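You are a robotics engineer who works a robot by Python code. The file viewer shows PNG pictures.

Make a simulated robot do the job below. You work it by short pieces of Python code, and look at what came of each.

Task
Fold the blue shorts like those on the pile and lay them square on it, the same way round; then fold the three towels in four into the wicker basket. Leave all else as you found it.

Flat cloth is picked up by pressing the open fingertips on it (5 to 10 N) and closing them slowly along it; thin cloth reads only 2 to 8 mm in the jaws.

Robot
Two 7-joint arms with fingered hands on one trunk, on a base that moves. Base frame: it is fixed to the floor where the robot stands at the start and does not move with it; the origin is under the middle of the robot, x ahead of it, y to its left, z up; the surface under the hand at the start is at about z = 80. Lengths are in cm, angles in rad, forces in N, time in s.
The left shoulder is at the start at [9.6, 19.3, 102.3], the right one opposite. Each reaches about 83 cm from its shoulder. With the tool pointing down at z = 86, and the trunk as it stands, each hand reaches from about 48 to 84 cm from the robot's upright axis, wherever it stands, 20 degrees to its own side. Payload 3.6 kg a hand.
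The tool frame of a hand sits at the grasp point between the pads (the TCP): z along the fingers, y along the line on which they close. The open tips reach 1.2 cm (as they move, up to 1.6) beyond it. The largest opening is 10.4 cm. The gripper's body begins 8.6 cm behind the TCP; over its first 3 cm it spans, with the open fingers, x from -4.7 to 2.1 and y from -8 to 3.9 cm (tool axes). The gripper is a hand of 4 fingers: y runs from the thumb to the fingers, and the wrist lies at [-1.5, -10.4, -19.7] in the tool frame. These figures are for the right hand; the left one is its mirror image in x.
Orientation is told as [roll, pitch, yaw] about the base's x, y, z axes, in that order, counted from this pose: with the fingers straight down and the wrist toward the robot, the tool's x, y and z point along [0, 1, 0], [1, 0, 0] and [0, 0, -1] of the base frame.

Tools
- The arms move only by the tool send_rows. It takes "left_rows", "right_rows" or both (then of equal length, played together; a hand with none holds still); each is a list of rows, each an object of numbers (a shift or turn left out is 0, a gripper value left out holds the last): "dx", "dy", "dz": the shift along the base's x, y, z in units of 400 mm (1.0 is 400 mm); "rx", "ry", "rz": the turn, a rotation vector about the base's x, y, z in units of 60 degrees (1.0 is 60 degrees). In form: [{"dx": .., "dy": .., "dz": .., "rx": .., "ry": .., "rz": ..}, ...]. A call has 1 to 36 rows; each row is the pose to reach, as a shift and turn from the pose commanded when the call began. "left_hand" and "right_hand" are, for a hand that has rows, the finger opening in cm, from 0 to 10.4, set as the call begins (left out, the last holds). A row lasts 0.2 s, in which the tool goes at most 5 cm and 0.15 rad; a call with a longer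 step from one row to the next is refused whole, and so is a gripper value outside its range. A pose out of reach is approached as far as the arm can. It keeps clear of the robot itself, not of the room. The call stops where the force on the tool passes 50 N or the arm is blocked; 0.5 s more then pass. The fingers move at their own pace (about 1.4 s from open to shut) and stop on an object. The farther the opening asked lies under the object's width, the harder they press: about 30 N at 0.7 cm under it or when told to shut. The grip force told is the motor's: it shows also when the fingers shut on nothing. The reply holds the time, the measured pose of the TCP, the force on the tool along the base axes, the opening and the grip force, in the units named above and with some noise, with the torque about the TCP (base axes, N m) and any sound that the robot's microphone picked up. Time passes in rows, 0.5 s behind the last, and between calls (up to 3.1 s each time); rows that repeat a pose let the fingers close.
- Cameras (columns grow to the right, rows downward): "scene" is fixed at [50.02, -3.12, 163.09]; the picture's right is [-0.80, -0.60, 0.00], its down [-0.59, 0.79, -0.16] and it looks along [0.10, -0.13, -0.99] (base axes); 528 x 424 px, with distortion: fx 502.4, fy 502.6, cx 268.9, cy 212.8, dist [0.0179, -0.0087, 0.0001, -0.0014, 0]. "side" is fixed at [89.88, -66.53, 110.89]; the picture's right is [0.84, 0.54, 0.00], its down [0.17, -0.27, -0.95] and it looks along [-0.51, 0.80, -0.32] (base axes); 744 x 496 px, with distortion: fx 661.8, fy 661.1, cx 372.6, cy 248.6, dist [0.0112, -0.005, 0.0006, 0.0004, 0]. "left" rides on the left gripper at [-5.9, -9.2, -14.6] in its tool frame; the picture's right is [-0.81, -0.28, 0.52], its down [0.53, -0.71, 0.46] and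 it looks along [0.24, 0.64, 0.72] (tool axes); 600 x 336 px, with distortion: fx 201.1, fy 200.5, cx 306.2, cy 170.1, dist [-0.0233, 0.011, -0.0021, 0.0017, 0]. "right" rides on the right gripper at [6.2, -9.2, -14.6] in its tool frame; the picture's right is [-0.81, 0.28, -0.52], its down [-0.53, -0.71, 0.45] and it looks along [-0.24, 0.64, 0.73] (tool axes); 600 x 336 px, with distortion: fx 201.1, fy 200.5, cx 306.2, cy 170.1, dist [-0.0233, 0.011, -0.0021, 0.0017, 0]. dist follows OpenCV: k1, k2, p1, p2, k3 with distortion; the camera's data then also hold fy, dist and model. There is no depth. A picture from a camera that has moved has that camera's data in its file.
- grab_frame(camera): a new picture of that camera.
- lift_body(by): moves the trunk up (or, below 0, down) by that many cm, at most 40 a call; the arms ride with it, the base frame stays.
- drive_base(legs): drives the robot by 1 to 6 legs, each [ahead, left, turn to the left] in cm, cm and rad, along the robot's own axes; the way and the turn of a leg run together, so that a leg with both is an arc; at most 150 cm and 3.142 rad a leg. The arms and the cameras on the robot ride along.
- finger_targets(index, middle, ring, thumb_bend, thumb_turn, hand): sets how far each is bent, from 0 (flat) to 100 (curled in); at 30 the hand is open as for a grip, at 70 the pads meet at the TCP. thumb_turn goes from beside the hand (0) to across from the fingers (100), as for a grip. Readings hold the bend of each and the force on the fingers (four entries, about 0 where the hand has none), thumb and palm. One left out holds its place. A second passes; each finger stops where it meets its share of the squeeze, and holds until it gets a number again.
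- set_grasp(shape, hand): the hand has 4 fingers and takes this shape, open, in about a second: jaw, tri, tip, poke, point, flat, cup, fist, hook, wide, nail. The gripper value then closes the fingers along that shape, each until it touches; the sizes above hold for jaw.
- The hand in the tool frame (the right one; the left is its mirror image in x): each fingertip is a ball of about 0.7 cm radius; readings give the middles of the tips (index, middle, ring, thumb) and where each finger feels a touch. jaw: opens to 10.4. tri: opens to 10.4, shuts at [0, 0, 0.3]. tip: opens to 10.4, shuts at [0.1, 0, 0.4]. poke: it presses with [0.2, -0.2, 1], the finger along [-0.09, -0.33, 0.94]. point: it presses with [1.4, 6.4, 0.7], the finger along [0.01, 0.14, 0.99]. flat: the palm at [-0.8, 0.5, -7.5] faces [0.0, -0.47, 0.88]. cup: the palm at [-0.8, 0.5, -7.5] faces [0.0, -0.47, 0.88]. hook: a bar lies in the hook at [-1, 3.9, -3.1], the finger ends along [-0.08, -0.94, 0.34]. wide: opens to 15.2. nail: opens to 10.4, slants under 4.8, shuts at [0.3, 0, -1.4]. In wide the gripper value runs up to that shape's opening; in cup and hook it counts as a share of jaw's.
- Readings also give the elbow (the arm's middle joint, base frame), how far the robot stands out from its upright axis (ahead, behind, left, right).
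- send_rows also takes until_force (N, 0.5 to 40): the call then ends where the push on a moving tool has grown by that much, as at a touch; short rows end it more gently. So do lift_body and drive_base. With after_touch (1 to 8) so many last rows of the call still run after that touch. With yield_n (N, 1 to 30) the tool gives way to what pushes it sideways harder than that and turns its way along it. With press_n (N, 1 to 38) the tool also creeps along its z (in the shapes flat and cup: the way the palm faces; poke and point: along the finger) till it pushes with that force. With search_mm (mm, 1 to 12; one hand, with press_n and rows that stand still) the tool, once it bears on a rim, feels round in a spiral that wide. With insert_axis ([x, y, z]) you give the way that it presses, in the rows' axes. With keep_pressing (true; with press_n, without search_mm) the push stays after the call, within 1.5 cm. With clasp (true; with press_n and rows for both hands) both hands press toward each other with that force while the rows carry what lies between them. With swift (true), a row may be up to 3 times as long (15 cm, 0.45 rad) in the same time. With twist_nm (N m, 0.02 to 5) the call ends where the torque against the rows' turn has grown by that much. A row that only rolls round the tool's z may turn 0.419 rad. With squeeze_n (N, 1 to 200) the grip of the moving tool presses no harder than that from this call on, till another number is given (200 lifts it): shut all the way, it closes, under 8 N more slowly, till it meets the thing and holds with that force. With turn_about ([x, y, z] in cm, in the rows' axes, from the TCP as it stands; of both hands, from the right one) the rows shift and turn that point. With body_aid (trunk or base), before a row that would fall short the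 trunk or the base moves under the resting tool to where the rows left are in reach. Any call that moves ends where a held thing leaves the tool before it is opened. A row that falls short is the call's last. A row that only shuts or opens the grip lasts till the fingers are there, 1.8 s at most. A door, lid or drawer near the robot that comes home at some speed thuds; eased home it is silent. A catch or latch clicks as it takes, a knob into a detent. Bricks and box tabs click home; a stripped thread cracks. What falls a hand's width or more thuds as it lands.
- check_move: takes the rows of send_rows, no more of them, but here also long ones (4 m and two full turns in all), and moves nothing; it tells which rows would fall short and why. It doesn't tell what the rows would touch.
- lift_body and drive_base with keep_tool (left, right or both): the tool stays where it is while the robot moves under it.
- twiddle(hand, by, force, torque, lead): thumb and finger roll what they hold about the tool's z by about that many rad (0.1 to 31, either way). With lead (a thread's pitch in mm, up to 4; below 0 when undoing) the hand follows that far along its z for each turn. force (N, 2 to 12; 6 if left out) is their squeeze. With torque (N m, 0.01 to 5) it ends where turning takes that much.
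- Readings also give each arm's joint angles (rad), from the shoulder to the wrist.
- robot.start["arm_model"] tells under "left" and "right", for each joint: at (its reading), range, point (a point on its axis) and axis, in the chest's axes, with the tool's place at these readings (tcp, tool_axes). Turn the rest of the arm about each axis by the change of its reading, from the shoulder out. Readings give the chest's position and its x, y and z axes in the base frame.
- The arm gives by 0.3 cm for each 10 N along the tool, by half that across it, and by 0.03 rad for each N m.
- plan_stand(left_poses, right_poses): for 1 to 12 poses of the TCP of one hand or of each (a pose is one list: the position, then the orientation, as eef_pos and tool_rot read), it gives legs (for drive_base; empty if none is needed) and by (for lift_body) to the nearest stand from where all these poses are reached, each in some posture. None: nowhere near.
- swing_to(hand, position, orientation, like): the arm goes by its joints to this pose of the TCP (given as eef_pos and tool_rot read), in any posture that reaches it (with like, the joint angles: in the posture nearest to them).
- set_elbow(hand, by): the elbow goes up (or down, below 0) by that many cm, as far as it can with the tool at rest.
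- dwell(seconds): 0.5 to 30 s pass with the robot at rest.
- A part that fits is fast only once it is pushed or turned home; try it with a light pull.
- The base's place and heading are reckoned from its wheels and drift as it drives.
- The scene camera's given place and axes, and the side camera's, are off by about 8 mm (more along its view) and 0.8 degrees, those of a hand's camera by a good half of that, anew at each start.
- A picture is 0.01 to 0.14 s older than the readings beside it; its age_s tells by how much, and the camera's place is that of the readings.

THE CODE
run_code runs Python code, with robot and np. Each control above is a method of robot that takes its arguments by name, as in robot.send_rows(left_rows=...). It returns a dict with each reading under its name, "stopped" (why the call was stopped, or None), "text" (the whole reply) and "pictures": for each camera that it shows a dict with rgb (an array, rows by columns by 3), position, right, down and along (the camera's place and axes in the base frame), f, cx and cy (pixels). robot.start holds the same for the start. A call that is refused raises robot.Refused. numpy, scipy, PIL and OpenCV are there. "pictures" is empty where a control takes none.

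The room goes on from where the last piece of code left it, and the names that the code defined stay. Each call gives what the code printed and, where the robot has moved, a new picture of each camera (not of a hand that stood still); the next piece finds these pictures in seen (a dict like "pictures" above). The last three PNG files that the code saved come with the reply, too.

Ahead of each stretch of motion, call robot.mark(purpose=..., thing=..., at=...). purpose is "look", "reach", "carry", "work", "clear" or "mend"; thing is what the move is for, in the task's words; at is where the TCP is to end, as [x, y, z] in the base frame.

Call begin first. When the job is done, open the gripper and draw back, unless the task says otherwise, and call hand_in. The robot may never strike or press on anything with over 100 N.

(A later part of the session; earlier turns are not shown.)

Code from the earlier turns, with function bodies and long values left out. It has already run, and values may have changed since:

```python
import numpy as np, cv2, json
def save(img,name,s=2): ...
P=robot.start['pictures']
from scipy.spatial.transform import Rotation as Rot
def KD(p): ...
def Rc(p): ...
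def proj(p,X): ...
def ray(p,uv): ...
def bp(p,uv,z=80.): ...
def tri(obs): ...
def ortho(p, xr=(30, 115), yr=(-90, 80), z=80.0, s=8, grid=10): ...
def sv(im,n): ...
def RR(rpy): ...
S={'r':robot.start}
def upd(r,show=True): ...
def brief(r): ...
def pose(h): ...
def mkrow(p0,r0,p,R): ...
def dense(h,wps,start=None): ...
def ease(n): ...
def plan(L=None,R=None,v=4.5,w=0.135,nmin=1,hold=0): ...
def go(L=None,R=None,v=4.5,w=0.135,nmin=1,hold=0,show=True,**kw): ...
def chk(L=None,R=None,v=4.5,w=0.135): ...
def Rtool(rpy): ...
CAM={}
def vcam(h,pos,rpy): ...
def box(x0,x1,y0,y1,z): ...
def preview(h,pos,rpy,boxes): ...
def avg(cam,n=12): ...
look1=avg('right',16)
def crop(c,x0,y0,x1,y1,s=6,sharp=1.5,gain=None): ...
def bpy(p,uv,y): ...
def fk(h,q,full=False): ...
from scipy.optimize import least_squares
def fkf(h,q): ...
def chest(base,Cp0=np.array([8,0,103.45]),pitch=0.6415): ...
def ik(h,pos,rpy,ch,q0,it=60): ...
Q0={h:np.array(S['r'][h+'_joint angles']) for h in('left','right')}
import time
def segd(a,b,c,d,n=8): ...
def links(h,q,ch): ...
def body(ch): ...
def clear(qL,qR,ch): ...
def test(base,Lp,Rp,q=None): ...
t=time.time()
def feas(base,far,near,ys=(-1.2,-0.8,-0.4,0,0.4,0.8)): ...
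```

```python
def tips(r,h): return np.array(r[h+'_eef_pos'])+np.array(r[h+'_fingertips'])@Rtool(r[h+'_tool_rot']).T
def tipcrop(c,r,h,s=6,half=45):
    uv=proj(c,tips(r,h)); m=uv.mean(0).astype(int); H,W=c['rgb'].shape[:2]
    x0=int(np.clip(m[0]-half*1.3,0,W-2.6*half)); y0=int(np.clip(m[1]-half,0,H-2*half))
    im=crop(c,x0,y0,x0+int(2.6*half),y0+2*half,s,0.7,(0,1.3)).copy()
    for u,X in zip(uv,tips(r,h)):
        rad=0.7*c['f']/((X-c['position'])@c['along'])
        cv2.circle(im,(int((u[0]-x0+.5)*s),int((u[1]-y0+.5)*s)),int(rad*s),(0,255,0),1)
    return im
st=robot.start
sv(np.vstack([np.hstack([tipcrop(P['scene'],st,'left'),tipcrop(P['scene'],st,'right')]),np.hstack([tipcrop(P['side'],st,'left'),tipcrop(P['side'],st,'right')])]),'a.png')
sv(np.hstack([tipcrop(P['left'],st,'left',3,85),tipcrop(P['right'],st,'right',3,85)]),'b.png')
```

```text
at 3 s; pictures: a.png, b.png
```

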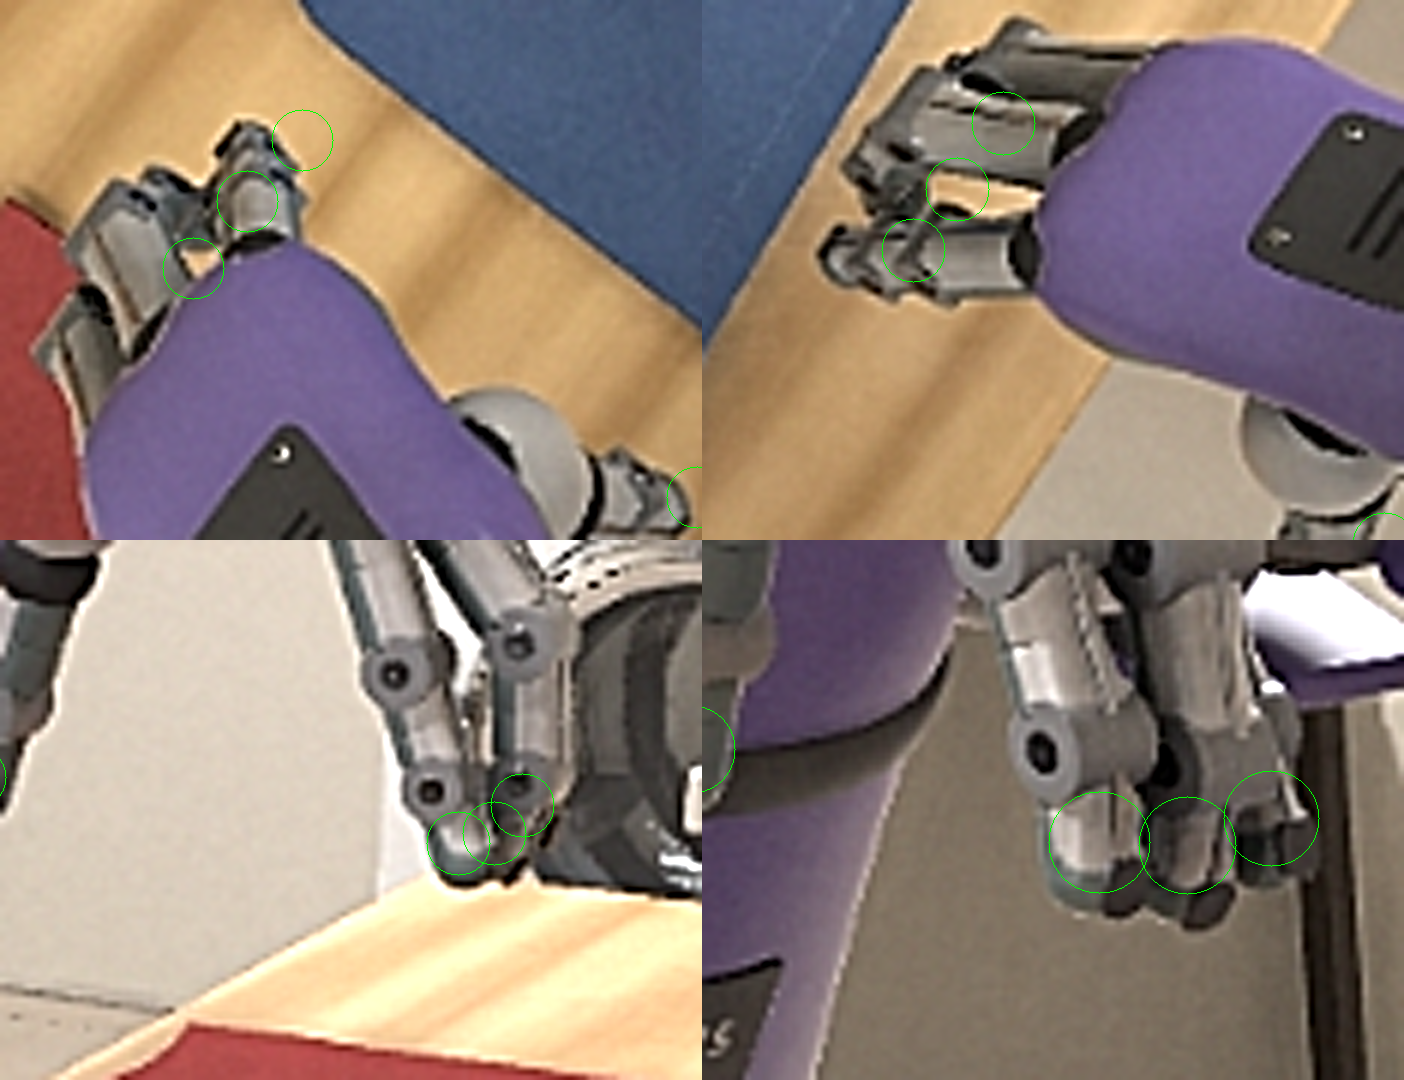

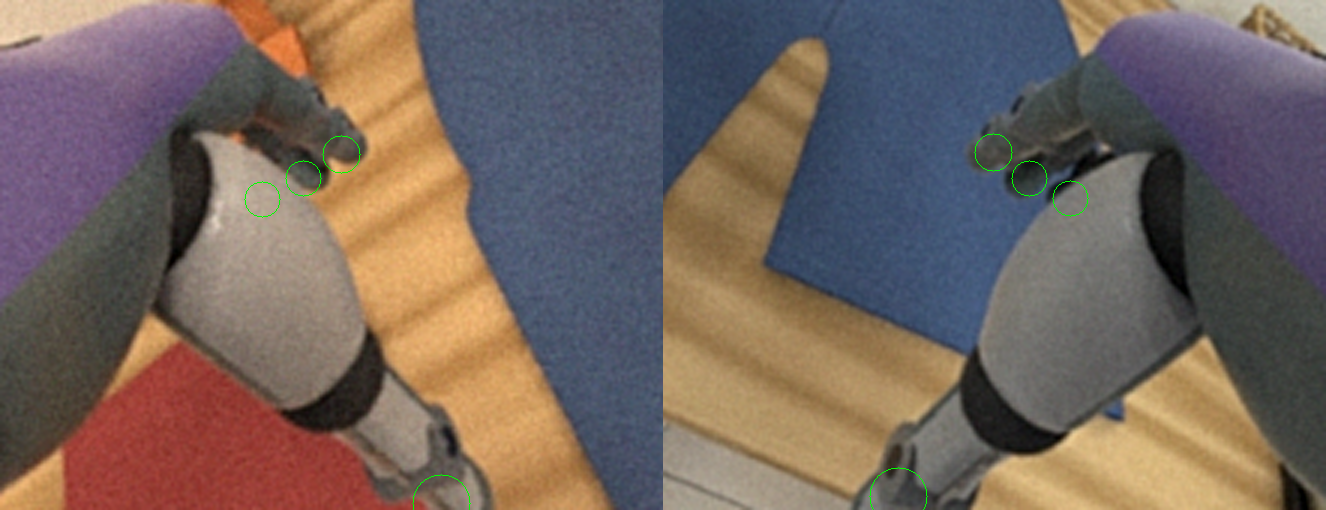

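```python
def subpix(c,uv,kind='blue',w=4):
    a=c['rgb'].astype(np.float32)
    g={'blue':a[...,2]-a[...,0],'red':a[...,0]/(a[...,1]+1)*50}[kind]
    g=cv2.GaussianBlur(g,(0,0),0.8); pt=np.array([[uv]],np.float32)
    try: out=cv2.cornerSubPix(g,pt.copy(),(w,w),(-1,-1),(3,40,0.01))[0,0]
    except: out=np.array(uv)
    return out if np.linalg.norm(out-uv)<3 else np.array(uv,float)
OB={'scene':{'hLo':(208.5,393),'hLi':(298.5,240.3),'hRi':(319.8,204.8),'hRo':(399.5,69),'wL':(2.5,174),'rFR':(75,358.5),'sj':(101,99.5),'cr':(213.5,165.3)},
    'side':{'hLo':(423.5,250),'hLi':(325,330),'hRi':(285,358),'rFR':(588.5,262),'cr':(485,386.5)},
    'right':{'hLi':(203,182),'hRi':(240,198.5),'hRo':(359.5,251),'wL':(235,24.5),'rFR':(73,4),'sj':(284,75),'cr':(259,124)},
    'left':{'hLo':(400.5,296),'wL':(318,69),'cr':(504,53)}}
ims=[]
for k in OB:
    for n in OB[k]:
        if n[0] in 'hr': OB[k][n]=subpix(P[k],OB[k][n],'red' if n[0]=='r' else 'blue')
        u=np.array(OB[k][n],float); pad=cv2.copyMakeBorder(P[k]['rgb'],12,12,12,12,0); x,y=int(u[0]),int(u[1])
        im=cv2.resize(pad[y:y+24,x:x+24],None,fx=7,fy=7,interpolation=cv2.INTER_CUBIC)
        cv2.circle(im,(int((u[0]-x+12.5)*7),int((u[1]-y+12.5)*7)),3,(0,255,0),-1); cv2.putText(im,k+n,(2,12),0,.45,(255,255,255)); ims.append(im)
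while len(ims)%6: ims.append(ims[0]*0)
sv(np.vstack([np.hstack(ims[i:i+6]) for i in range(0,len(ims),6)]),'a.png')
TO=[('scene','left',0,(-9.3,1.3),1.5),('scene','right',0,(-11,0.3),1.5),('scene','left',3,(-7,0),2.5),('side','left',0,(0.7,1.7),1.2),('side','right',0,(-0.7,4),1.5),
    ('right','right',0,(-1,0.5),1),('right','right',1,(-0.7,1),1),('left','left',0,(1.7,-2.3),1),('left','left',1,(2,-1.5),1.3)]
names=sorted({n for k in OB for n in OB[k]}); cams=list(OB)
def adj(c,v):
    d=dict(c); A=Rc(c); d['position']=c['position']+A.T@v[:3]; A2=Rot.from_rotvec(v[3:]).as_matrix()@A
    d['right'],d['down'],d['along']=A2; return d
def resid(x):
    cv={k:x[6*i:6*i+6] for i,k in enumerate(cams)}; X=x[24:].reshape(-1,3); out=[]
    for k in cams:
        c=adj(P[k],cv[k]); f=1 if k in('scene','side') else 0.55
        out+=list(cv[k]/(np.array([.46,.46,.8,.008,.008,.008])*f))
        for n,u in OB[k].items(): out+=list((proj(c,X[names.index(n)])[0]-u)/(0.8 if n[0]=='h' else 1.5))
    for k,h,i,d,s in TO:
        T=tips(st,h)[i]; out+=list((proj(adj(P[k],cv[k]),T)[0]-proj(P[k],T)[0]-d)/s)
    zz=X[:,2]; out+=list((zz-np.median(zz))/np.array([1.5 if n=='wL' else 0.3 for n in names]))
    return np.array(out)
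x0=np.r_[np.zeros(24),np.array([bp(P['scene'],OB['scene'][n],80.5)[0] for n in names]).ravel()]
sol=least_squares(resid,x0,loss='soft_l1'); CAL={k:sol.x[6*i:6*i+6] for i,k in enumerate(cams)}
for k in cams: print(k,CAL[k].round(3))
for n,X in zip(names,sol.x[24:].reshape(-1,3)): print(n,X.round(1))
print(sol.cost,np.abs(sol.fun).max())
def cal(k,c=None): return adj(seen[k] if c is None else c,CAL[k])
```

```text
scene [ 0.688  0.092 -0.054 -0.003 -0.009 -0.004]
side [-0.255 -0.349  0.89  -0.001 -0.004 -0.003]
right [ 0.091 -0.086  0.359  0.002 -0.002 -0.   ]
left [-0.181  0.17  -0.122  0.004  0.002 -0.001]
cr [ 69.8 -16.2  80.3]
hLi [ 50.7 -14.4  80.3]
hLo [47.9 13.4 80.8]
hRi [ 51.2 -21.3  80.3]
hRo [ 54.1 -49.5  80.5]
rFR [68.5 22.  80.2]
sj [ 92.3 -13.9  80.5]
wL [96.3  5.6 81.8]
12.552061799984976 1.4954228197127857
at 3 s; pictures: a.png
```

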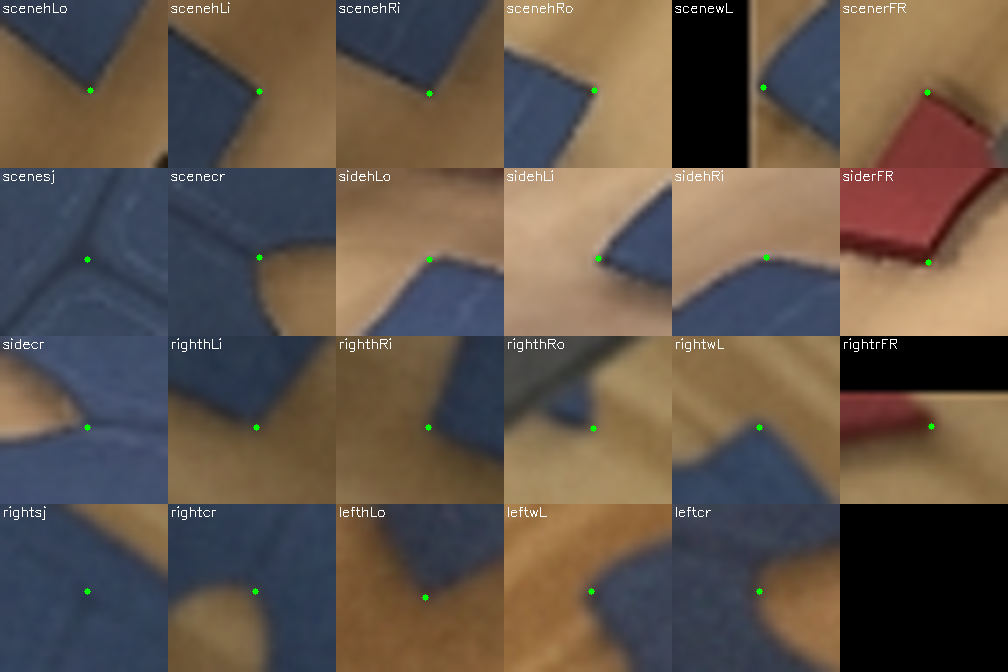

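```python
sc0=cal('scene',avg('scene',6))
sv(ortho(sc0,xr=(40,108),yr=(-58,28),z=80.5,s=15,grid=5),'a.png')
lk=cal('right',look1)
print(tri([(cal('right',P['right']),[427.6,310.5]),(lk,[261.2,268.2])]))
sv(ortho(lk,xr=(42,82),yr=(-102,-58),z=82.8,s=20,grid=5),'b.png')
```

```text
time None None
(array([ 48.521314  , -68.02396891,  82.91021393]), [array([-0.3, -1. ]), array([1.1, 0.3])])
at 3 s; pictures: a.png, b.png
```

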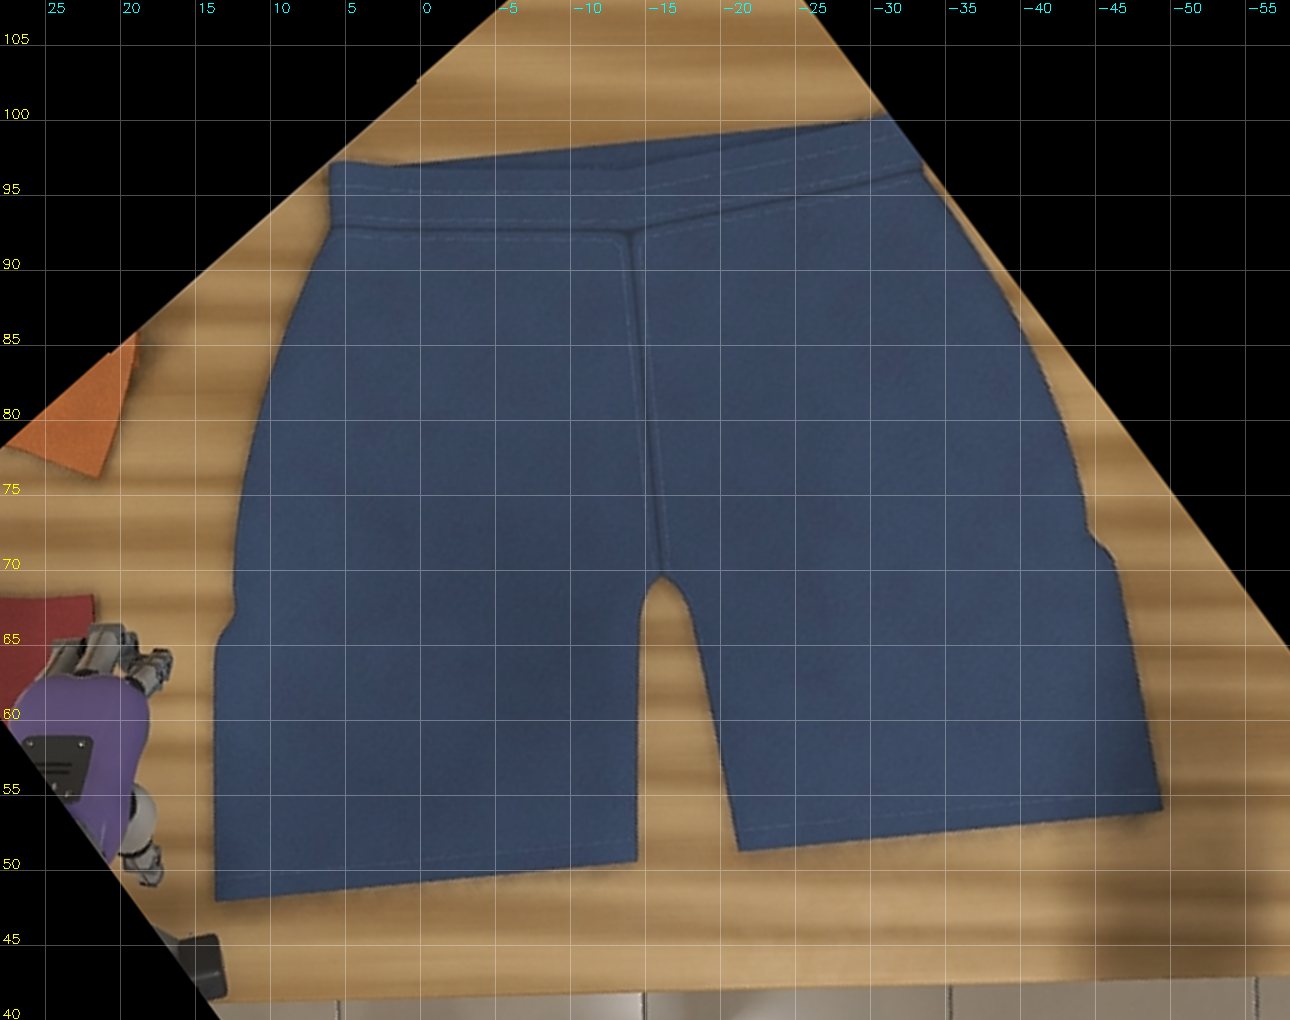

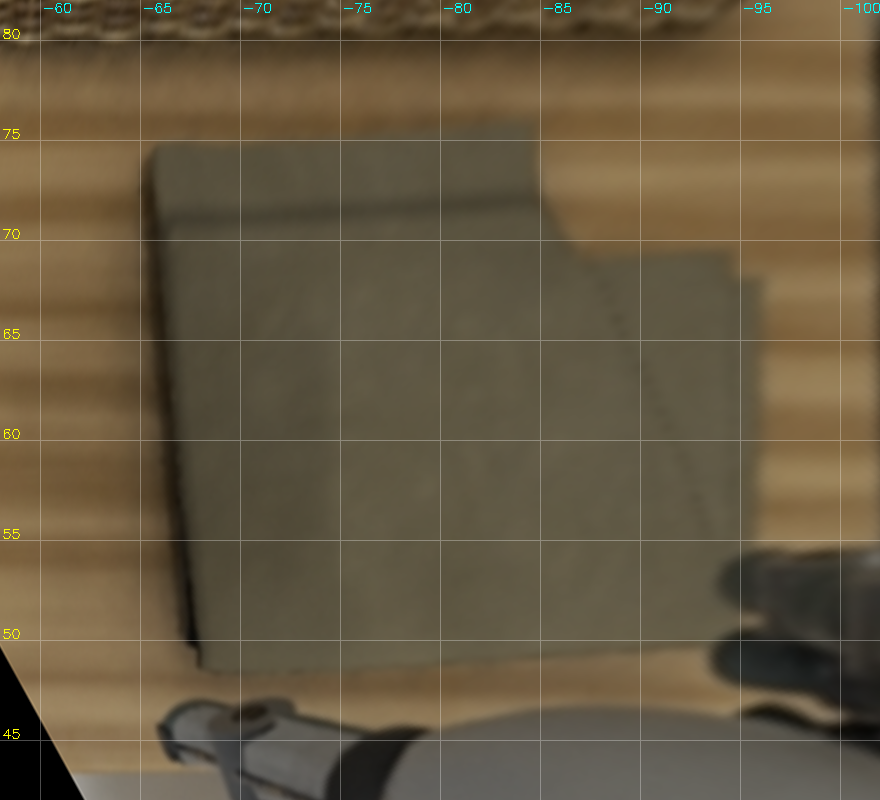

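```python
print('table leg foot',bp(cal('right',P['right']),[[324,321]],0).round(0))
ang=np.radians(5.5); U=np.array([np.cos(ang),np.sin(ang)]); N=np.array([np.sin(ang),-np.cos(ang)]); C0=np.array([69.8,-16.1])
def mirror(p): p=np.array(p[:2],float); return p-2*((p-C0)@N)*N
gW=np.array([90.5,4.6]); gH=np.array([54.5,11.6])
print(mirror(gW),mirror(gH),mirror([47.9,13.5]),mirror([96.3,5.6]))
def simpath(steps,q=None,verbose=False):
    q=dict(q or Q0); mc=99; me=0; mel=999; ml=9
    for base,Lp,Rp in steps:
        ch=chest(base)
        for h,p in(('left',Lp),('right',Rp)):
            q[h],e,el=ik(h,p[:3],p[3:],ch,q[h],40); me=max(me,e); mel=min(mel,el[2])
        c=clear(q['left'],q['right'],ch); mc=min(mc,min(c))
        if verbose: print(np.round(base,1),np.round(q['left'],1),np.round(q['right'],1),np.round(c,1))
    return round(me,1),round(mc,1),round(mel,1)
def foldsteps(b0,ride,yL,yR):
    b1=[b0[0]+ride*N[0],b0[1]+ride*N[1],b0[2]]; dW=np.linalg.norm(mirror(gW)-gW); dH=np.linalg.norm(mirror(gH)-gH)
    W=lambda s,z:[*(gW+s*N),z,0,0,yL]; H=lambda s,z:[*(gH+s*N),z,0,0,yR]
    a=(dW-ride)/2; b=min(15,(dH-ride)/2)
    return [(b0,[92.3,3.8,85,0,0,yL],[52.7,11.6,85,0,0,yR]),(b0,[92.3,3.8,81,0,0,yL],[52.7,11.6,81,0,0,yR]),(b0,W(0,81),H(0,81)),(b0,W(a/2,87),H(b/2,89)),(b0,W(a,92),H(b,97)),(b1,W(a+ride,92),H(b+ride,97)),(b1,W(dW-2,87),H(dH-7,89)),(b1,W(dW+1,82),H(dH+1,82))]
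res=[]
for hd in(-0.8,-0.65,-0.5):
  for bx in(16,19,22):
    for by in(18,22,26):
      for yL in (-0.4,):
        for yR in(0,0.2):
          r=simpath(foldsteps([bx,by,hd],26,yL,yR))
          if r[0]<0.4: res.append((r[1],r[2],hd,bx,by,yL,yR))
for x in sorted(res,reverse=True)[:14]: print(x)
```

```text
table leg foot [[  49. -100.    0.]]
[ 94.0694289  -32.46993649] [ 60.06651327 -46.21045061] [ 53.95031095 -49.33488163] [ 99.95367556 -32.3448715 ]
(np.float64(2.4), np.float64(90.5), -0.8, 16, 26, -0.4, 0)
(np.float64(1.8), np.float64(90.3), -0.8, 16, 22, -0.4, 0)
(np.float64(1.6), np.float64(90.5), -0.65, 16, 26, -0.4, 0)
(np.float64(1.0), np.float64(90.4), -0.8, 16, 18, -0.4, 0.2)
(np.float64(0.9), np.float64(90.1), -0.65, 16, 18, -0.4, 0.2)
(np.float64(0.6), np.float64(90.6), -0.65, 16, 22, -0.4, 0)
(np.float64(0.5), np.float64(90.1), -0.65, 16, 18, -0.4, 0)
(np.float64(0.0), np.float64(90.9), -0.5, 16, 18, -0.4, 0.2)
(np.float64(-0.0), np.float64(89.7), -0.8, 19, 26, -0.4, 0)
(np.float64(-0.4), np.float64(90.1), -0.8, 19, 18, -0.4, 0.2)
(np.float64(-0.6), np.float64(91.0), -0.5, 16, 18, -0.4, 0)
(np.float64(-0.6), np.float64(90.4), -0.8, 16, 18, -0.4, 0)
(np.float64(-0.6), np.float64(90.2), -0.65, 19, 26, -0.4, 0)
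(np.float64(-0.8), np.float64(89.7), -0.8, 19, 22, -0.4, 0)
at 3 s; pictures: none, as the robot has not moved
```

```python
simpath(foldsteps([16,24,-0.75],26,-0.4,0),verbose=True)
def foldsteps2(b0,ride,yW,yH):
    s=foldsteps(b0,ride,yW,yH); return [(b,Hh,Ww) for b,Ww,Hh in s]
res=[]
for hd in(0.5,0.7,0.9,1.1):
  for bx in(16,20,24):
    for by in(-14,-20,-26,-32):
      for yW in (0,0.4):
        for yH in(0,0.3):
          r=simpath(foldsteps2([bx,by,hd],28,yW,yH))
          if r[0]<0.4: res.append((float(r[1]),float(r[2]),hd,bx,by,yW,yH))
for x in sorted(res,reverse=True)[:10]: print(x)
```

```text
[16.  24.  -0.8] [ 1.7  0.7 -0.5  1.2  0.6 -1.5  0.5] [ 1.9  0.  -1.3  2.2 -2.3  1.8 -2. ] [4.6 1.6]
[16.  24.  -0.8] [ 1.7  0.7 -0.5  1.2  0.6 -1.4  0.5] [ 1.9  0.  -1.4  2.2 -2.4  1.7 -2. ] [5.2 3.8]
[16.  24.  -0.8] [ 1.6  0.7 -0.5  1.4  0.6 -1.5  0.6] [ 1.9  0.  -1.4  2.1 -2.4  1.7 -2. ] [5.6 5.2]
[16.  24.  -0.8] [ 1.8  0.7 -0.6  1.3  0.6 -1.5  0.5] [ 2.   0.2 -1.2  2.1 -2.2  1.7 -2.2] [11.9  3.4]
[16.  24.  -0.8] [ 1.9  0.6 -0.6  1.1  0.6 -1.6  0.5] [ 2.1  0.3 -1.   1.9 -1.9  1.7 -2.4] [15.8  5.5]
[18.5 -1.9 -0.8] [ 1.9  0.6 -0.6  1.1  0.6 -1.6  0.5] [ 2.1  0.3 -1.   1.9 -1.9  1.7 -2.4] [15.8  5.5]
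[18.5 -1.9 -0.8] [ 1.9  0.5 -0.6  1.   0.5 -1.5  0.5] [ 1.9  0.5 -1.   1.8 -2.   1.5 -2.7] [19.3 15.7]
[18.5 -1.9 -0.8] [ 1.9  0.4 -0.7  0.8  0.5 -1.3  0.5] [ 1.8  0.5 -1.   1.6 -2.   1.3 -3. ] [20.9 24.4]
(2.7, 86.3, 0.9, 20, -32, 0.4, 0)
(2.1, 86.3, 0.9, 20, -32, 0, 0)
(2.0, 86.0, 0.7, 20, -32, 0.4, 0)
(2.0, 86.0, 0.7, 20, -32, 0, 0)
(1.9, 87.4, 0.9, 16, -32, 0.4, 0)
(0.7, 87.7, 1.1, 20, -32, 0.4, 0)
(0.7, 87.4, 0.9, 16, -32, 0, 0)
(0.7, 86.5, 1.1, 24, -32, 0.4, 0)
(0.6, 85.9, 0.9, 20, -32, 0.4, 0.3)
(0.5, 85.6, 0.7, 20, -32, 0.4, 0.3)
at 3 s; pictures: none, as the robot has not moved
```

```python
def rot2(a): return np.array([[np.cos(a),-np.sin(a)],[np.sin(a),np.cos(a)]])
def foldsteps3(b0,t,th,yL,yR,aW=4.,aH=10.):
    W1=gW+aW*N; H1=gH+aH*N; m=(W1+H1)/2
    Tf=lambda p: m+t*N+rot2(th)@(np.array(p[:2])-m)
    b1=[*Tf(b0),b0[2]+th]; W2=Tf(W1); H2=Tf(H1); We=mirror(gW)+N; He=mirror(gH)+N
    yLe=0.19-yL; yRe=0.19-yR
    return [(b0,[92.3,3.8,85,0,0,yL],[52.7,11.6,85,0,0,yR]),(b0,[92.3,3.8,81,0,0,yL],[52.7,11.6,81,0,0,yR]),(b0,[*gW,81,0,0,yL],[*gH,81,0,0,yR]),
      (b0,[*W1,92,0,0,yL],[*H1,96,0,0,yR-0.1]),(b1,[*W2,92,0,0,yL+th],[*H2,96,0,0,yR-0.1+th]),(b1,[*We,82,0,0,yLe],[*He,82,0,0,yRe])]
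res=[]
for hd in(-0.7,-0.85):
  for bx in(14,17,20):
    for by in(22,26,30):
      for th in (0.25,0.4):
          s=foldsteps3([bx,by,hd],30,th,-0.15,0.05); r=simpath(s)
          if r[0]<0.4: res.append((float(r[1]),float(r[2]),hd,bx,by,th,np.round(s[-1][0],1).tolist()))
for x in sorted(res,reverse=True)[:8]: print(x)
s=foldsteps3([17,27,-0.8],30,0.33,-0.15,0.05); print(simpath(s,verbose=True))
for x in s: print(np.round(x[1],1),np.round(x[2],1))
```

```text
(4.4, 91.1, -0.85, 14, 26, 0.4, [11.9, -28.9, -0.4])
(4.4, 91.1, -0.85, 14, 26, 0.25, [12.6, -19.3, -0.6])
(3.3, 89.9, -0.85, 17, 30, 0.4, [13.1, -24.0, -0.4])
(3.3, 89.9, -0.85, 17, 30, 0.25, [14.5, -14.7, -0.6])
(2.2, 91.0, -0.7, 14, 22, 0.4, [13.4, -32.6, -0.3])
(2.2, 91.0, -0.7, 14, 22, 0.25, [13.6, -23.1, -0.4])
(2.1, 90.2, -0.85, 17, 26, 0.4, [14.6, -27.7, -0.4])
(2.1, 90.2, -0.85, 17, 26, 0.25, [15.5, -18.5, -0.6])
[17.  27.  -0.8] [ 1.8  0.7 -0.6  1.2  0.4 -1.6  0.8] [ 1.9  0.1 -1.2  2.2 -2.3  1.7 -2.1] [6.5 2. ]
[17.  27.  -0.8] [ 1.7  0.7 -0.6  1.3  0.4 -1.5  0.8] [ 1.8  0.1 -1.3  2.2 -2.4  1.6 -2.1] [7.  4.3]
[17.  27.  -0.8] [ 1.6  0.7 -0.6  1.4  0.4 -1.6  0.8] [ 1.8  0.1 -1.3  2.1 -2.4  1.6 -2.2] [7.2 5.6]
[17.  27.  -0.8] [ 1.9  0.6 -0.6  1.2  0.4 -1.7  0.7] [ 2.1  0.2 -1.   2.  -2.   1.8 -2.3] [13.   2.8]
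[ 14.5 -22.5  -0.5] [ 1.9  0.6 -0.6  1.2  0.4 -1.7  0.7] [ 2.1  0.2 -1.   2.  -2.   1.8 -2.3] [13.   2.8]
[ 14.5 -22.5  -0.5] [ 1.9  0.2 -0.7  0.7  0.2 -1.5  1. ] [ 1.7  0.6 -1.   2.  -2.2  1.5 -2.5] [15.5 15.2]
(np.float64(0.0), np.float64(2.0), np.float64(90.3))
[92.3  3.8 85.   0.   0.  -0.2] [52.7 11.6 85.   0.   0.   0. ]
[92.3  3.8 81.   0.   0.  -0.2] [52.7 11.6 81.   0.   0.   0. ]
[90.5  4.6 81.   0.   0.  -0.2] [54.5 11.6 81.   0.   0.   0. ]
[90.9  0.6 92.   0.   0.  -0.2] [55.5  1.6 96.   0.   0.  -0. ]
[ 93.  -23.5  92.    0.    0.    0.2] [ 59.1 -34.   96.    0.    0.    0.3]
[ 94.2 -33.5  82.    0.    0.    0.3] [ 60.2 -47.2  82.    0.    0.    0.1]
at 3 s; pictures: none, as the robot has not moved
```

```python
def base(): return np.array(S['r']['robot x, y, heading'],float)
def leg(b1,b0=None):
    b0=base() if b0 is None else np.array(b0,float); th=b1[2]-b0[2]; d=rot2(-b0[2])@(np.array(b1[:2])-b0[:2])
    if abs(th)>1e-4: d=rot2(-th/2)@d*(th/2)/np.sin(th/2)
    return [float(d[0]),float(d[1]),float(th)]
def ride(h,b1):
    b0=base(); p,_=pose(h); return [*(np.array(b1[:2])+rot2(b1[2]-b0[2])@(p[:2]-b0[:2])),p[2]]
def drive(*bs,**kw):
    legs=[];b=base()
    for x in bs: legs.append(leg(x,b)); b=np.array(x,float)
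    return upd(robot.drive_base(legs=legs,**kw))
robot.mark(purpose='reach',thing='the blue shorts, left side',at=[92.3,3.8,84.5])
r=drive([15,27,-0.82]); print(r['chest position'],r['stands out'])
```

```text
t 6.6 stopped: None base [15.25, 27.65, -0.833]
  left [63.74, -4.03, 93.82] [0.0, 0.0, -0.831] F [0.0, 0.1, 0.0] w 10.37 gf 0.1 ff [0.0, 0.0, 0.1, 0.1, 0.0, 0.0] elb [64.4, 24.0, 93.0]
  right [-3.27, -53.19, 101.99] [0.297, -0.117, -2.18] F [1.5, -0.3, -1.7] w 10.37 gf 0.1 ff [0.0, 0.0, 0.1, 0.0, 0.1, 0.1] elb [-12.0, -17.3, 102.5]
[20.57, 21.48, 103.39] [64.0, 29.0, 42.0, 76.0]
at 7 s; pictures: scene, right, left, side
```

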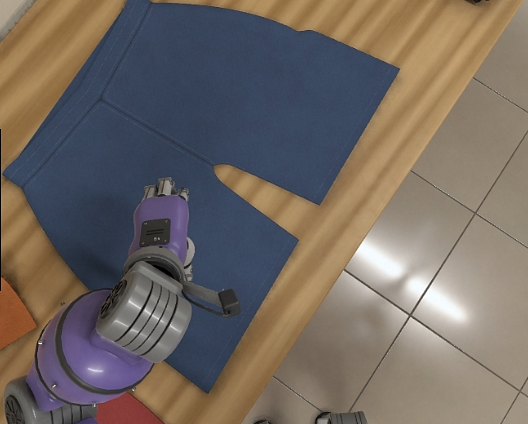

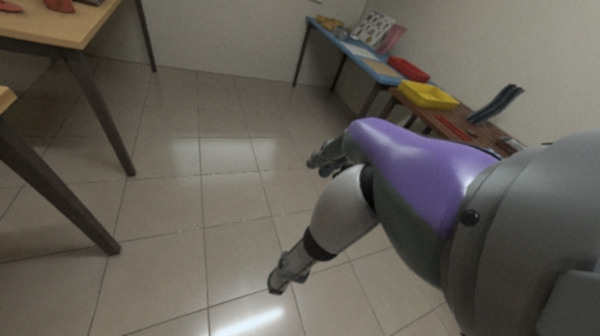

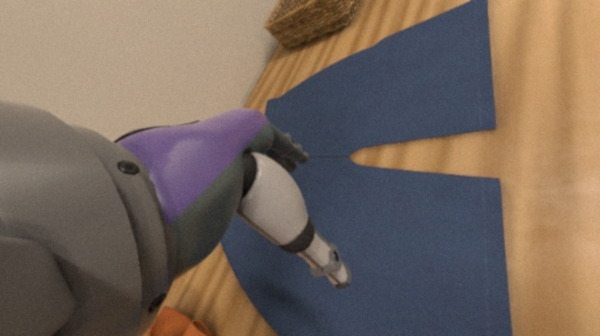

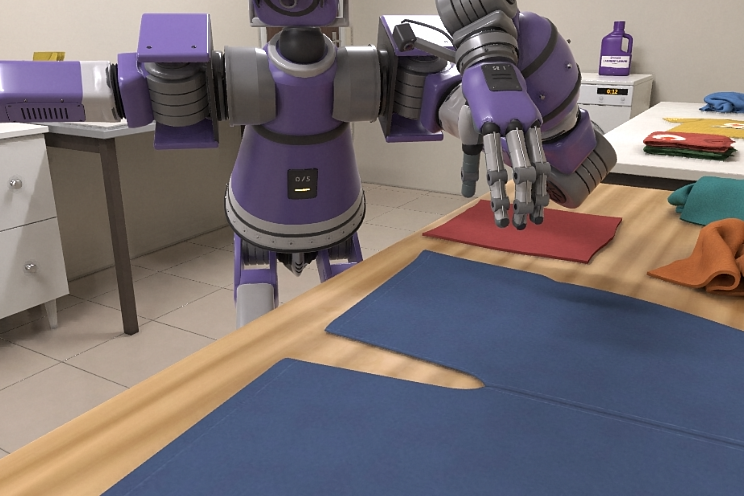

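```python
PT=dict(zip(names,sol.x[24:].reshape(-1,3)))
c=cal('left')
for n,u in(('hLi',(499.5,178.5)),('hRi',(496,129)),('cr',(351,157))):
    u=subpix(c,u) if n[0]=='h' else u
    print(n,bp(c,u,PT[n][2]).round(1),PT[n].round(1))
print('wR',bp(c,[267.5,100],81.5).round(1))
sv(np.hstack([tipcrop(cal('scene'),S['r'],'left'),tipcrop(cal('side'),S['r'],'left',5,54)]),'a.png')
Lw=[([80,1,91],[0,0,-0.45]),([92.3,3.8,84.0],[0,0,-0.15])]
Rw=[([25,-28,100],[0.1,-0.05,-1.2]),([45,-6,92],[0,0,-0.4]),([52.7,11.6,84.0],[0,0,0.05])]
_=chk(L=Lw,R=Rw)
```

```text
hLi [[ 50.1 -14.6  80.3]] [ 50.7 -14.4  80.3]
hRi [[ 50.7 -21.4  80.3]] [ 51.2 -21.3  80.3]
cr [[ 68.8 -16.3  80.3]] [ 69.8 -16.2  80.3]
wR [[ 99.5 -32.9  81.5]]
23 rows: every row is in reach
left fingertips at the last pose, as now bent (base frame): [[97.9, 2.3, 83.7], [98.3, 4.0, 83.6], [98.6, 5.7, 84.0], [86.5, 4.7, 83.8]]
right fingertips at the last pose, as now bent (base frame): [[58.5, 12.5, 83.7], [58.6, 10.8, 83.6], [58.7, 9.1, 84.0], [46.8, 11.3, 83.8]]
at 7 s; pictures: scene, side, a.png
```

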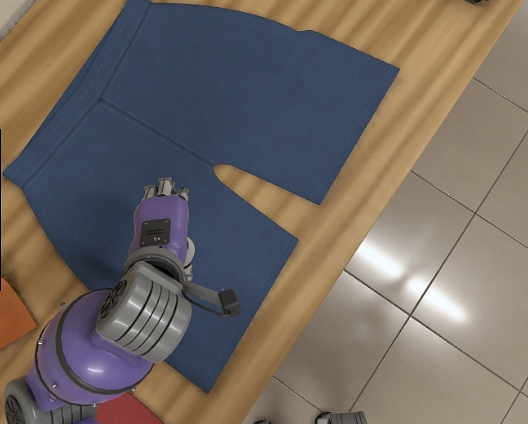

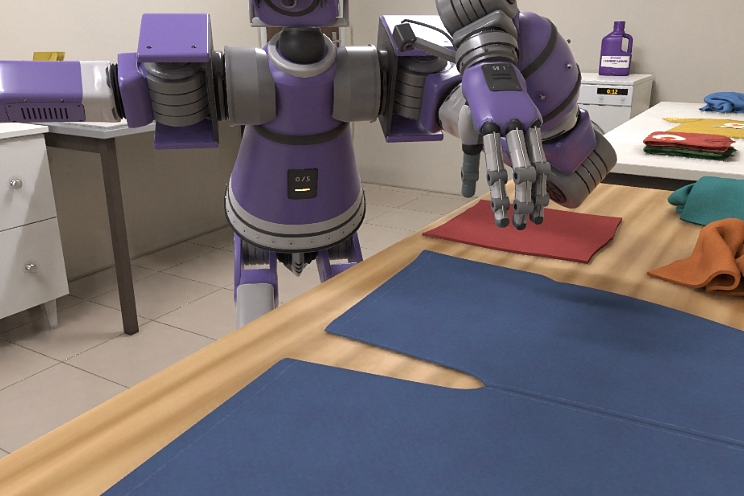

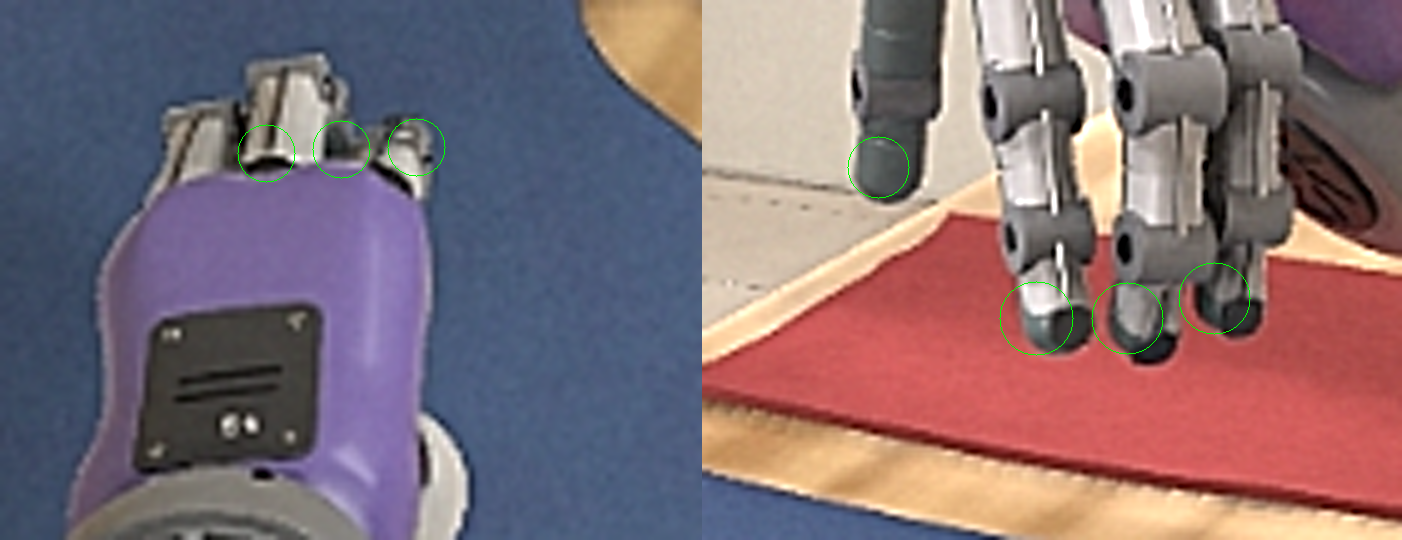

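```python
Lw=[([80,1,91],[0,0,-0.45]),([91.8,3.4,84.0],[0,0,-0.15])]
Rw=[([25,-28,100],[0.1,-0.05,-1.2]),([45,-6,92],[0,0,-0.4]),([52.3,11.4,84.0],[0,0,0.05])]
robot.mark(purpose='reach',thing='the blue shorts, left waist and hem corners',at=[91.8,3.4,84])
r=go(L=Lw,R=Rw,left_hand=5,right_hand=5)
print(tips(r,'left').round(1),tips(r,'right').round(1))
```

```text
t 11.7 stopped: None base [15.27, 27.67, -0.833]
  left [91.82, 3.41, 83.95] [-0.003, 0.0, -0.148] F [-0.4, -0.3, -0.2] w 4.97 gf 0.1 ff [0.1, 0.1, 0.0, 0.0, 0.1, 0.1] elb [66.3, 29.6, 95.6]
  right [52.36, 11.41, 84.0] [-0.002, -0.002, 0.051] F [-1.0, 0.3, 1.2] w 4.97 gf 0.1 ff [0.0, 0.1, 0.1, 0.1, 0.0, 0.1] elb [28.5, -15.5, 97.5]
  >> left joints allow a turn about the tool's z of: [1.222, -0.873] | right joints allow a turn about the tool's z of: [1.396, -0.698]
[[94.9  2.4 83.5]
 [95.1  4.1 83.5]
 [95.5  5.6 83.9]
 [88.6  3.9 83.7]] [[55.5 12.2 83.7]
 [55.5 10.5 83.7]
 [55.8  8.9 84. ]
 [49.  11.2 83.7]]
at 12 s; pictures: scene, right, left, side
```

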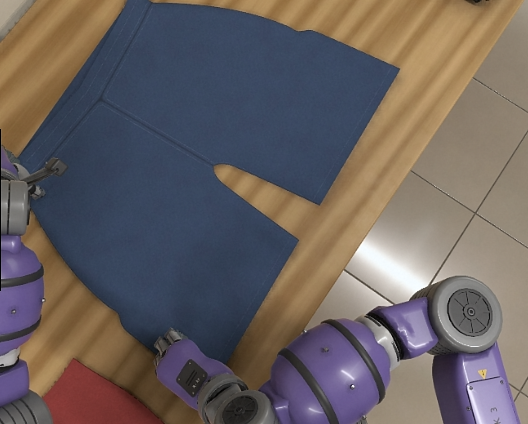

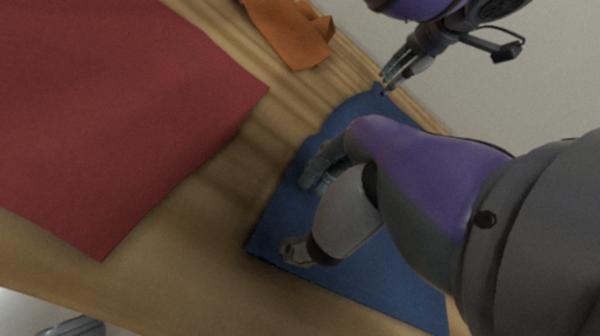

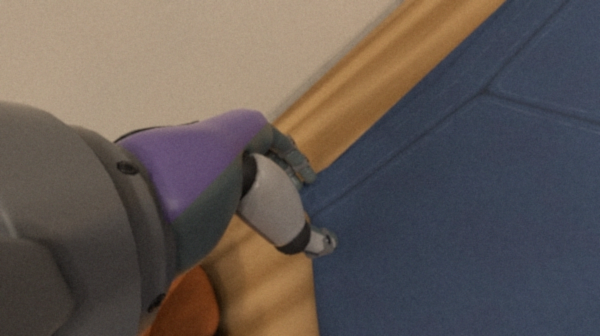

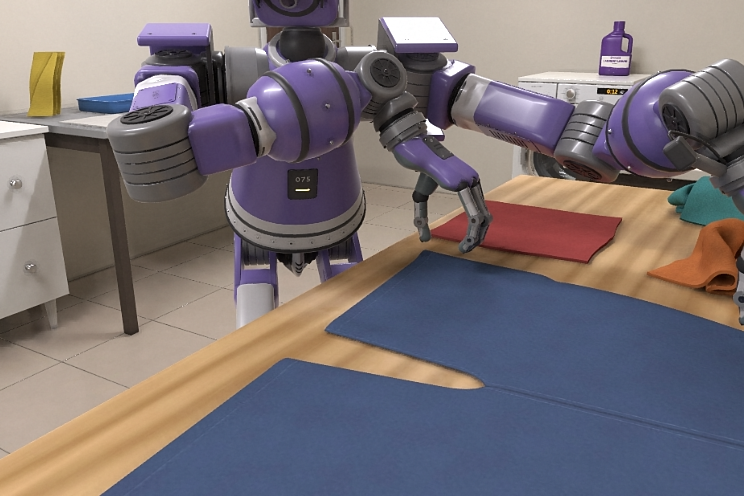

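```python
def landing(h,c=None,z=80.4,d=(0,0),half=12,s=25):
    r=S['r']; c=c or cal(h); p,_=pose(h); xr=(p[0]-half,p[0]+half); yr=(p[1]-half,p[1]+half)
    im=ortho(c,xr,yr,z,s,grid=5); im=np.clip(im*1.4,0,255).astype(np.uint8)
    for X in tips(r,h): cv2.circle(im,(int((yr[1]-X[1]-d[1])*s),int((xr[1]-X[0]-d[0])*s)),int(.7*s),(0,255,0),1)
    return im
sv(np.hstack([landing('left',z=80.6),landing('right')]),'a.png')
```

```text
at 12 s; pictures: a.png
```

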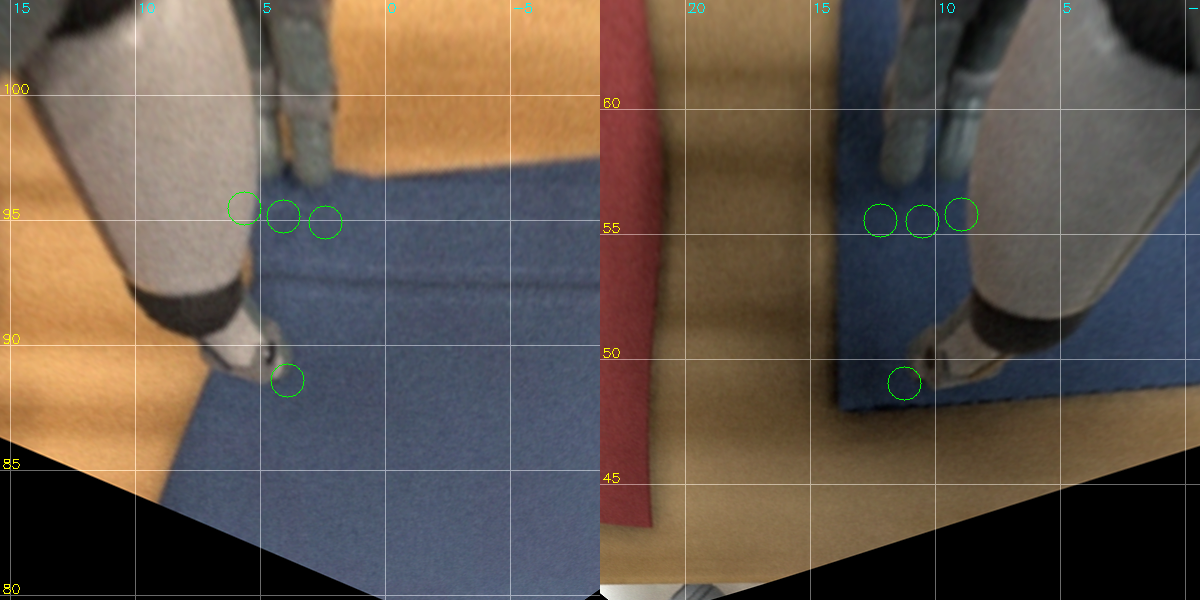

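```python
robot.mark(purpose='reach',thing='the blue shorts, left waist and hem corners',at=[91.5,3.4,81.4])
r=go(L=[([91.5,3.4,82.1],[0,0,-0.15])],R=[([52.9,11.7,82.0],[0,0,0.05])],nmin=2)
Z={'dx':0.}
r=upd(robot.send_rows(left_rows=[Z]*6,right_rows=[Z]*6,press_n=7))
print(tips(r,'left').round(2),tips(r,'right').round(2))
```

```text
t 12.5 stopped: None base [15.27, 27.67, -0.833]
  left [91.45, 3.36, 82.15] [-0.003, 0.0, -0.15] F [0.0, 0.0, -0.2] w 4.97 gf 0.0 ff [0.0, 0.0, 0.1, 0.0, 0.1, 0.0] elb [66.1, 30.0, 94.6]
  right [52.9, 11.69, 81.96] [-0.002, -0.003, 0.051] F [-1.0, 0.5, 0.9] w 4.97 gf 0.0 ff [0.0, 0.0, 0.1, 0.1, 0.0, 0.0] elb [28.6, -15.2, 96.4]
  >> left joints allow a turn about the tool's z of: [1.396, -0.873] | right joints allow a turn about the tool's z of: [1.396, -0.698]
t 14.2 stopped: None base [15.27, 27.67, -0.833]
  left [91.49, 3.38, 81.4] [0.0, -0.005, -0.148] F [-0.8, 0.3, 6.5] w 4.93 gf 0.1 ff [0.0, 0.1, 0.1, 0.1, 0.1, 0.0] elb [66.0, 30.0, 94.3]
  right [52.84, 11.73, 81.36] [0.002, 0.002, 0.049] F [0.2, -0.3, 8.1] w 5.04 gf 0.1 ff [0.1, 0.0, 0.0, 0.1, 0.1, 0.0] elb [28.5, -15.1, 96.0]
  >> left joints allow a turn about the tool's z of: [1.396, -0.873] | right joints allow a turn about the tool's z of: [1.396, -0.698]
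[[94.46  2.33 80.91]
 [94.82  4.05 80.99]
 [95.14  5.6  81.42]
 [88.26  3.86 81.11]] [[56.02 12.52 81.  ]
 [55.99 10.83 81.03]
 [56.27  9.25 81.35]
 [49.5  11.57 81.08]]
at 14 s; pictures: scene, right, left, side
```

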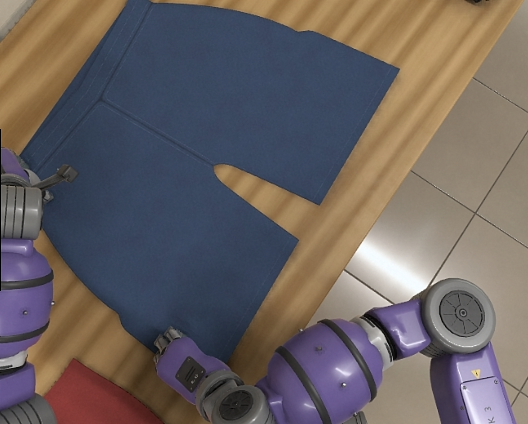

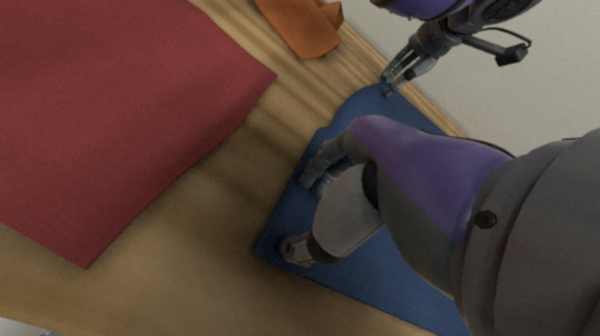

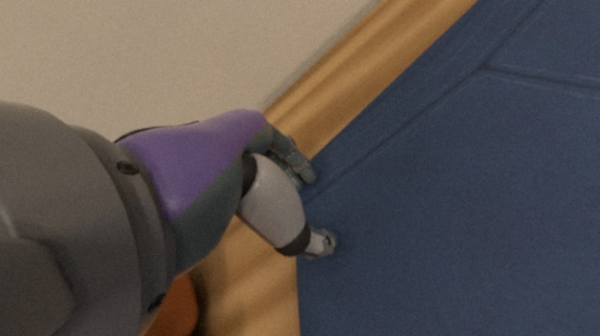

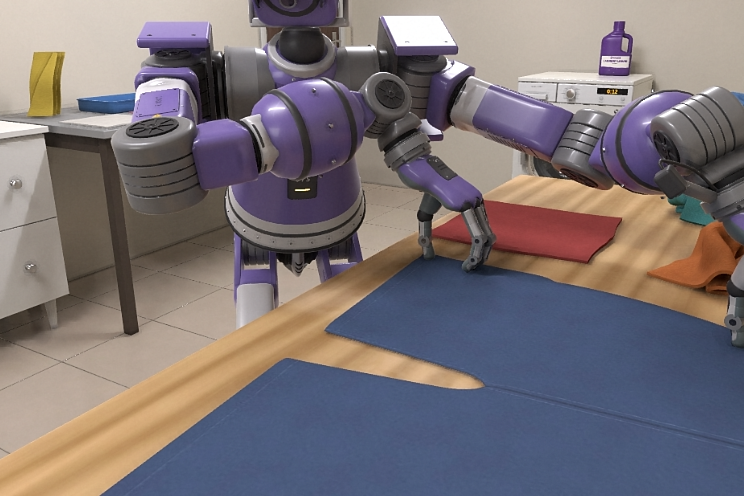

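```python
def lin(d,n,tot):
    return [dict(dx=d[0]/40*min(1,(i+1)/n),dy=d[1]/40*min(1,(i+1)/n),dz=0.) for i in range(tot)]
robot.mark(purpose='work',thing='pinch up the blue shorts',at=[89.5,3.7,81.4])
r=upd(robot.send_rows(left_rows=lin([-2,0.3],5,9),right_rows=lin([2,0.1],5,9),left_hand=0,right_hand=0,press_n=7,squeeze_n=7))
print(tips(r,'left').round(2),tips(r,'right').round(2))
```

```text
t 16.5 stopped: None base [15.27, 27.67, -0.833]
  left [89.55, 3.63, 81.48] [-0.002, -0.009, -0.148] F [1.0, -0.6, 9.0] w 0.0 gf 6.1 ff [0.0, 0.1, 0.0, 0.1, 0.0, 0.0] elb [65.99, 31.3, 93.7]
  right [54.88, 11.8, 81.44] [0.002, -0.002, 0.049] F [-1.5, 0.5, 6.1] w 0.0 gf 6.8 ff [0.1, 0.0, 0.0, 0.1, 0.0, 0.0] elb [29.3, -14.4, 96.3]
  >> left joints allow a turn about the tool's z of: [1.571, -1.047] | right joints allow a turn about the tool's z of: [1.222, -0.698]
[[90.04  2.97 81.  ]
 [90.16  4.61 81.  ]
 [89.93  6.22 81.36]
 [88.19  3.8  81.08]] [[55.29 12.43 81.01]
 [55.24 10.68 81.01]
 [55.05  9.18 81.31]
 [53.34 11.7  80.99]]
at 17 s; pictures: scene, right, left, side
```

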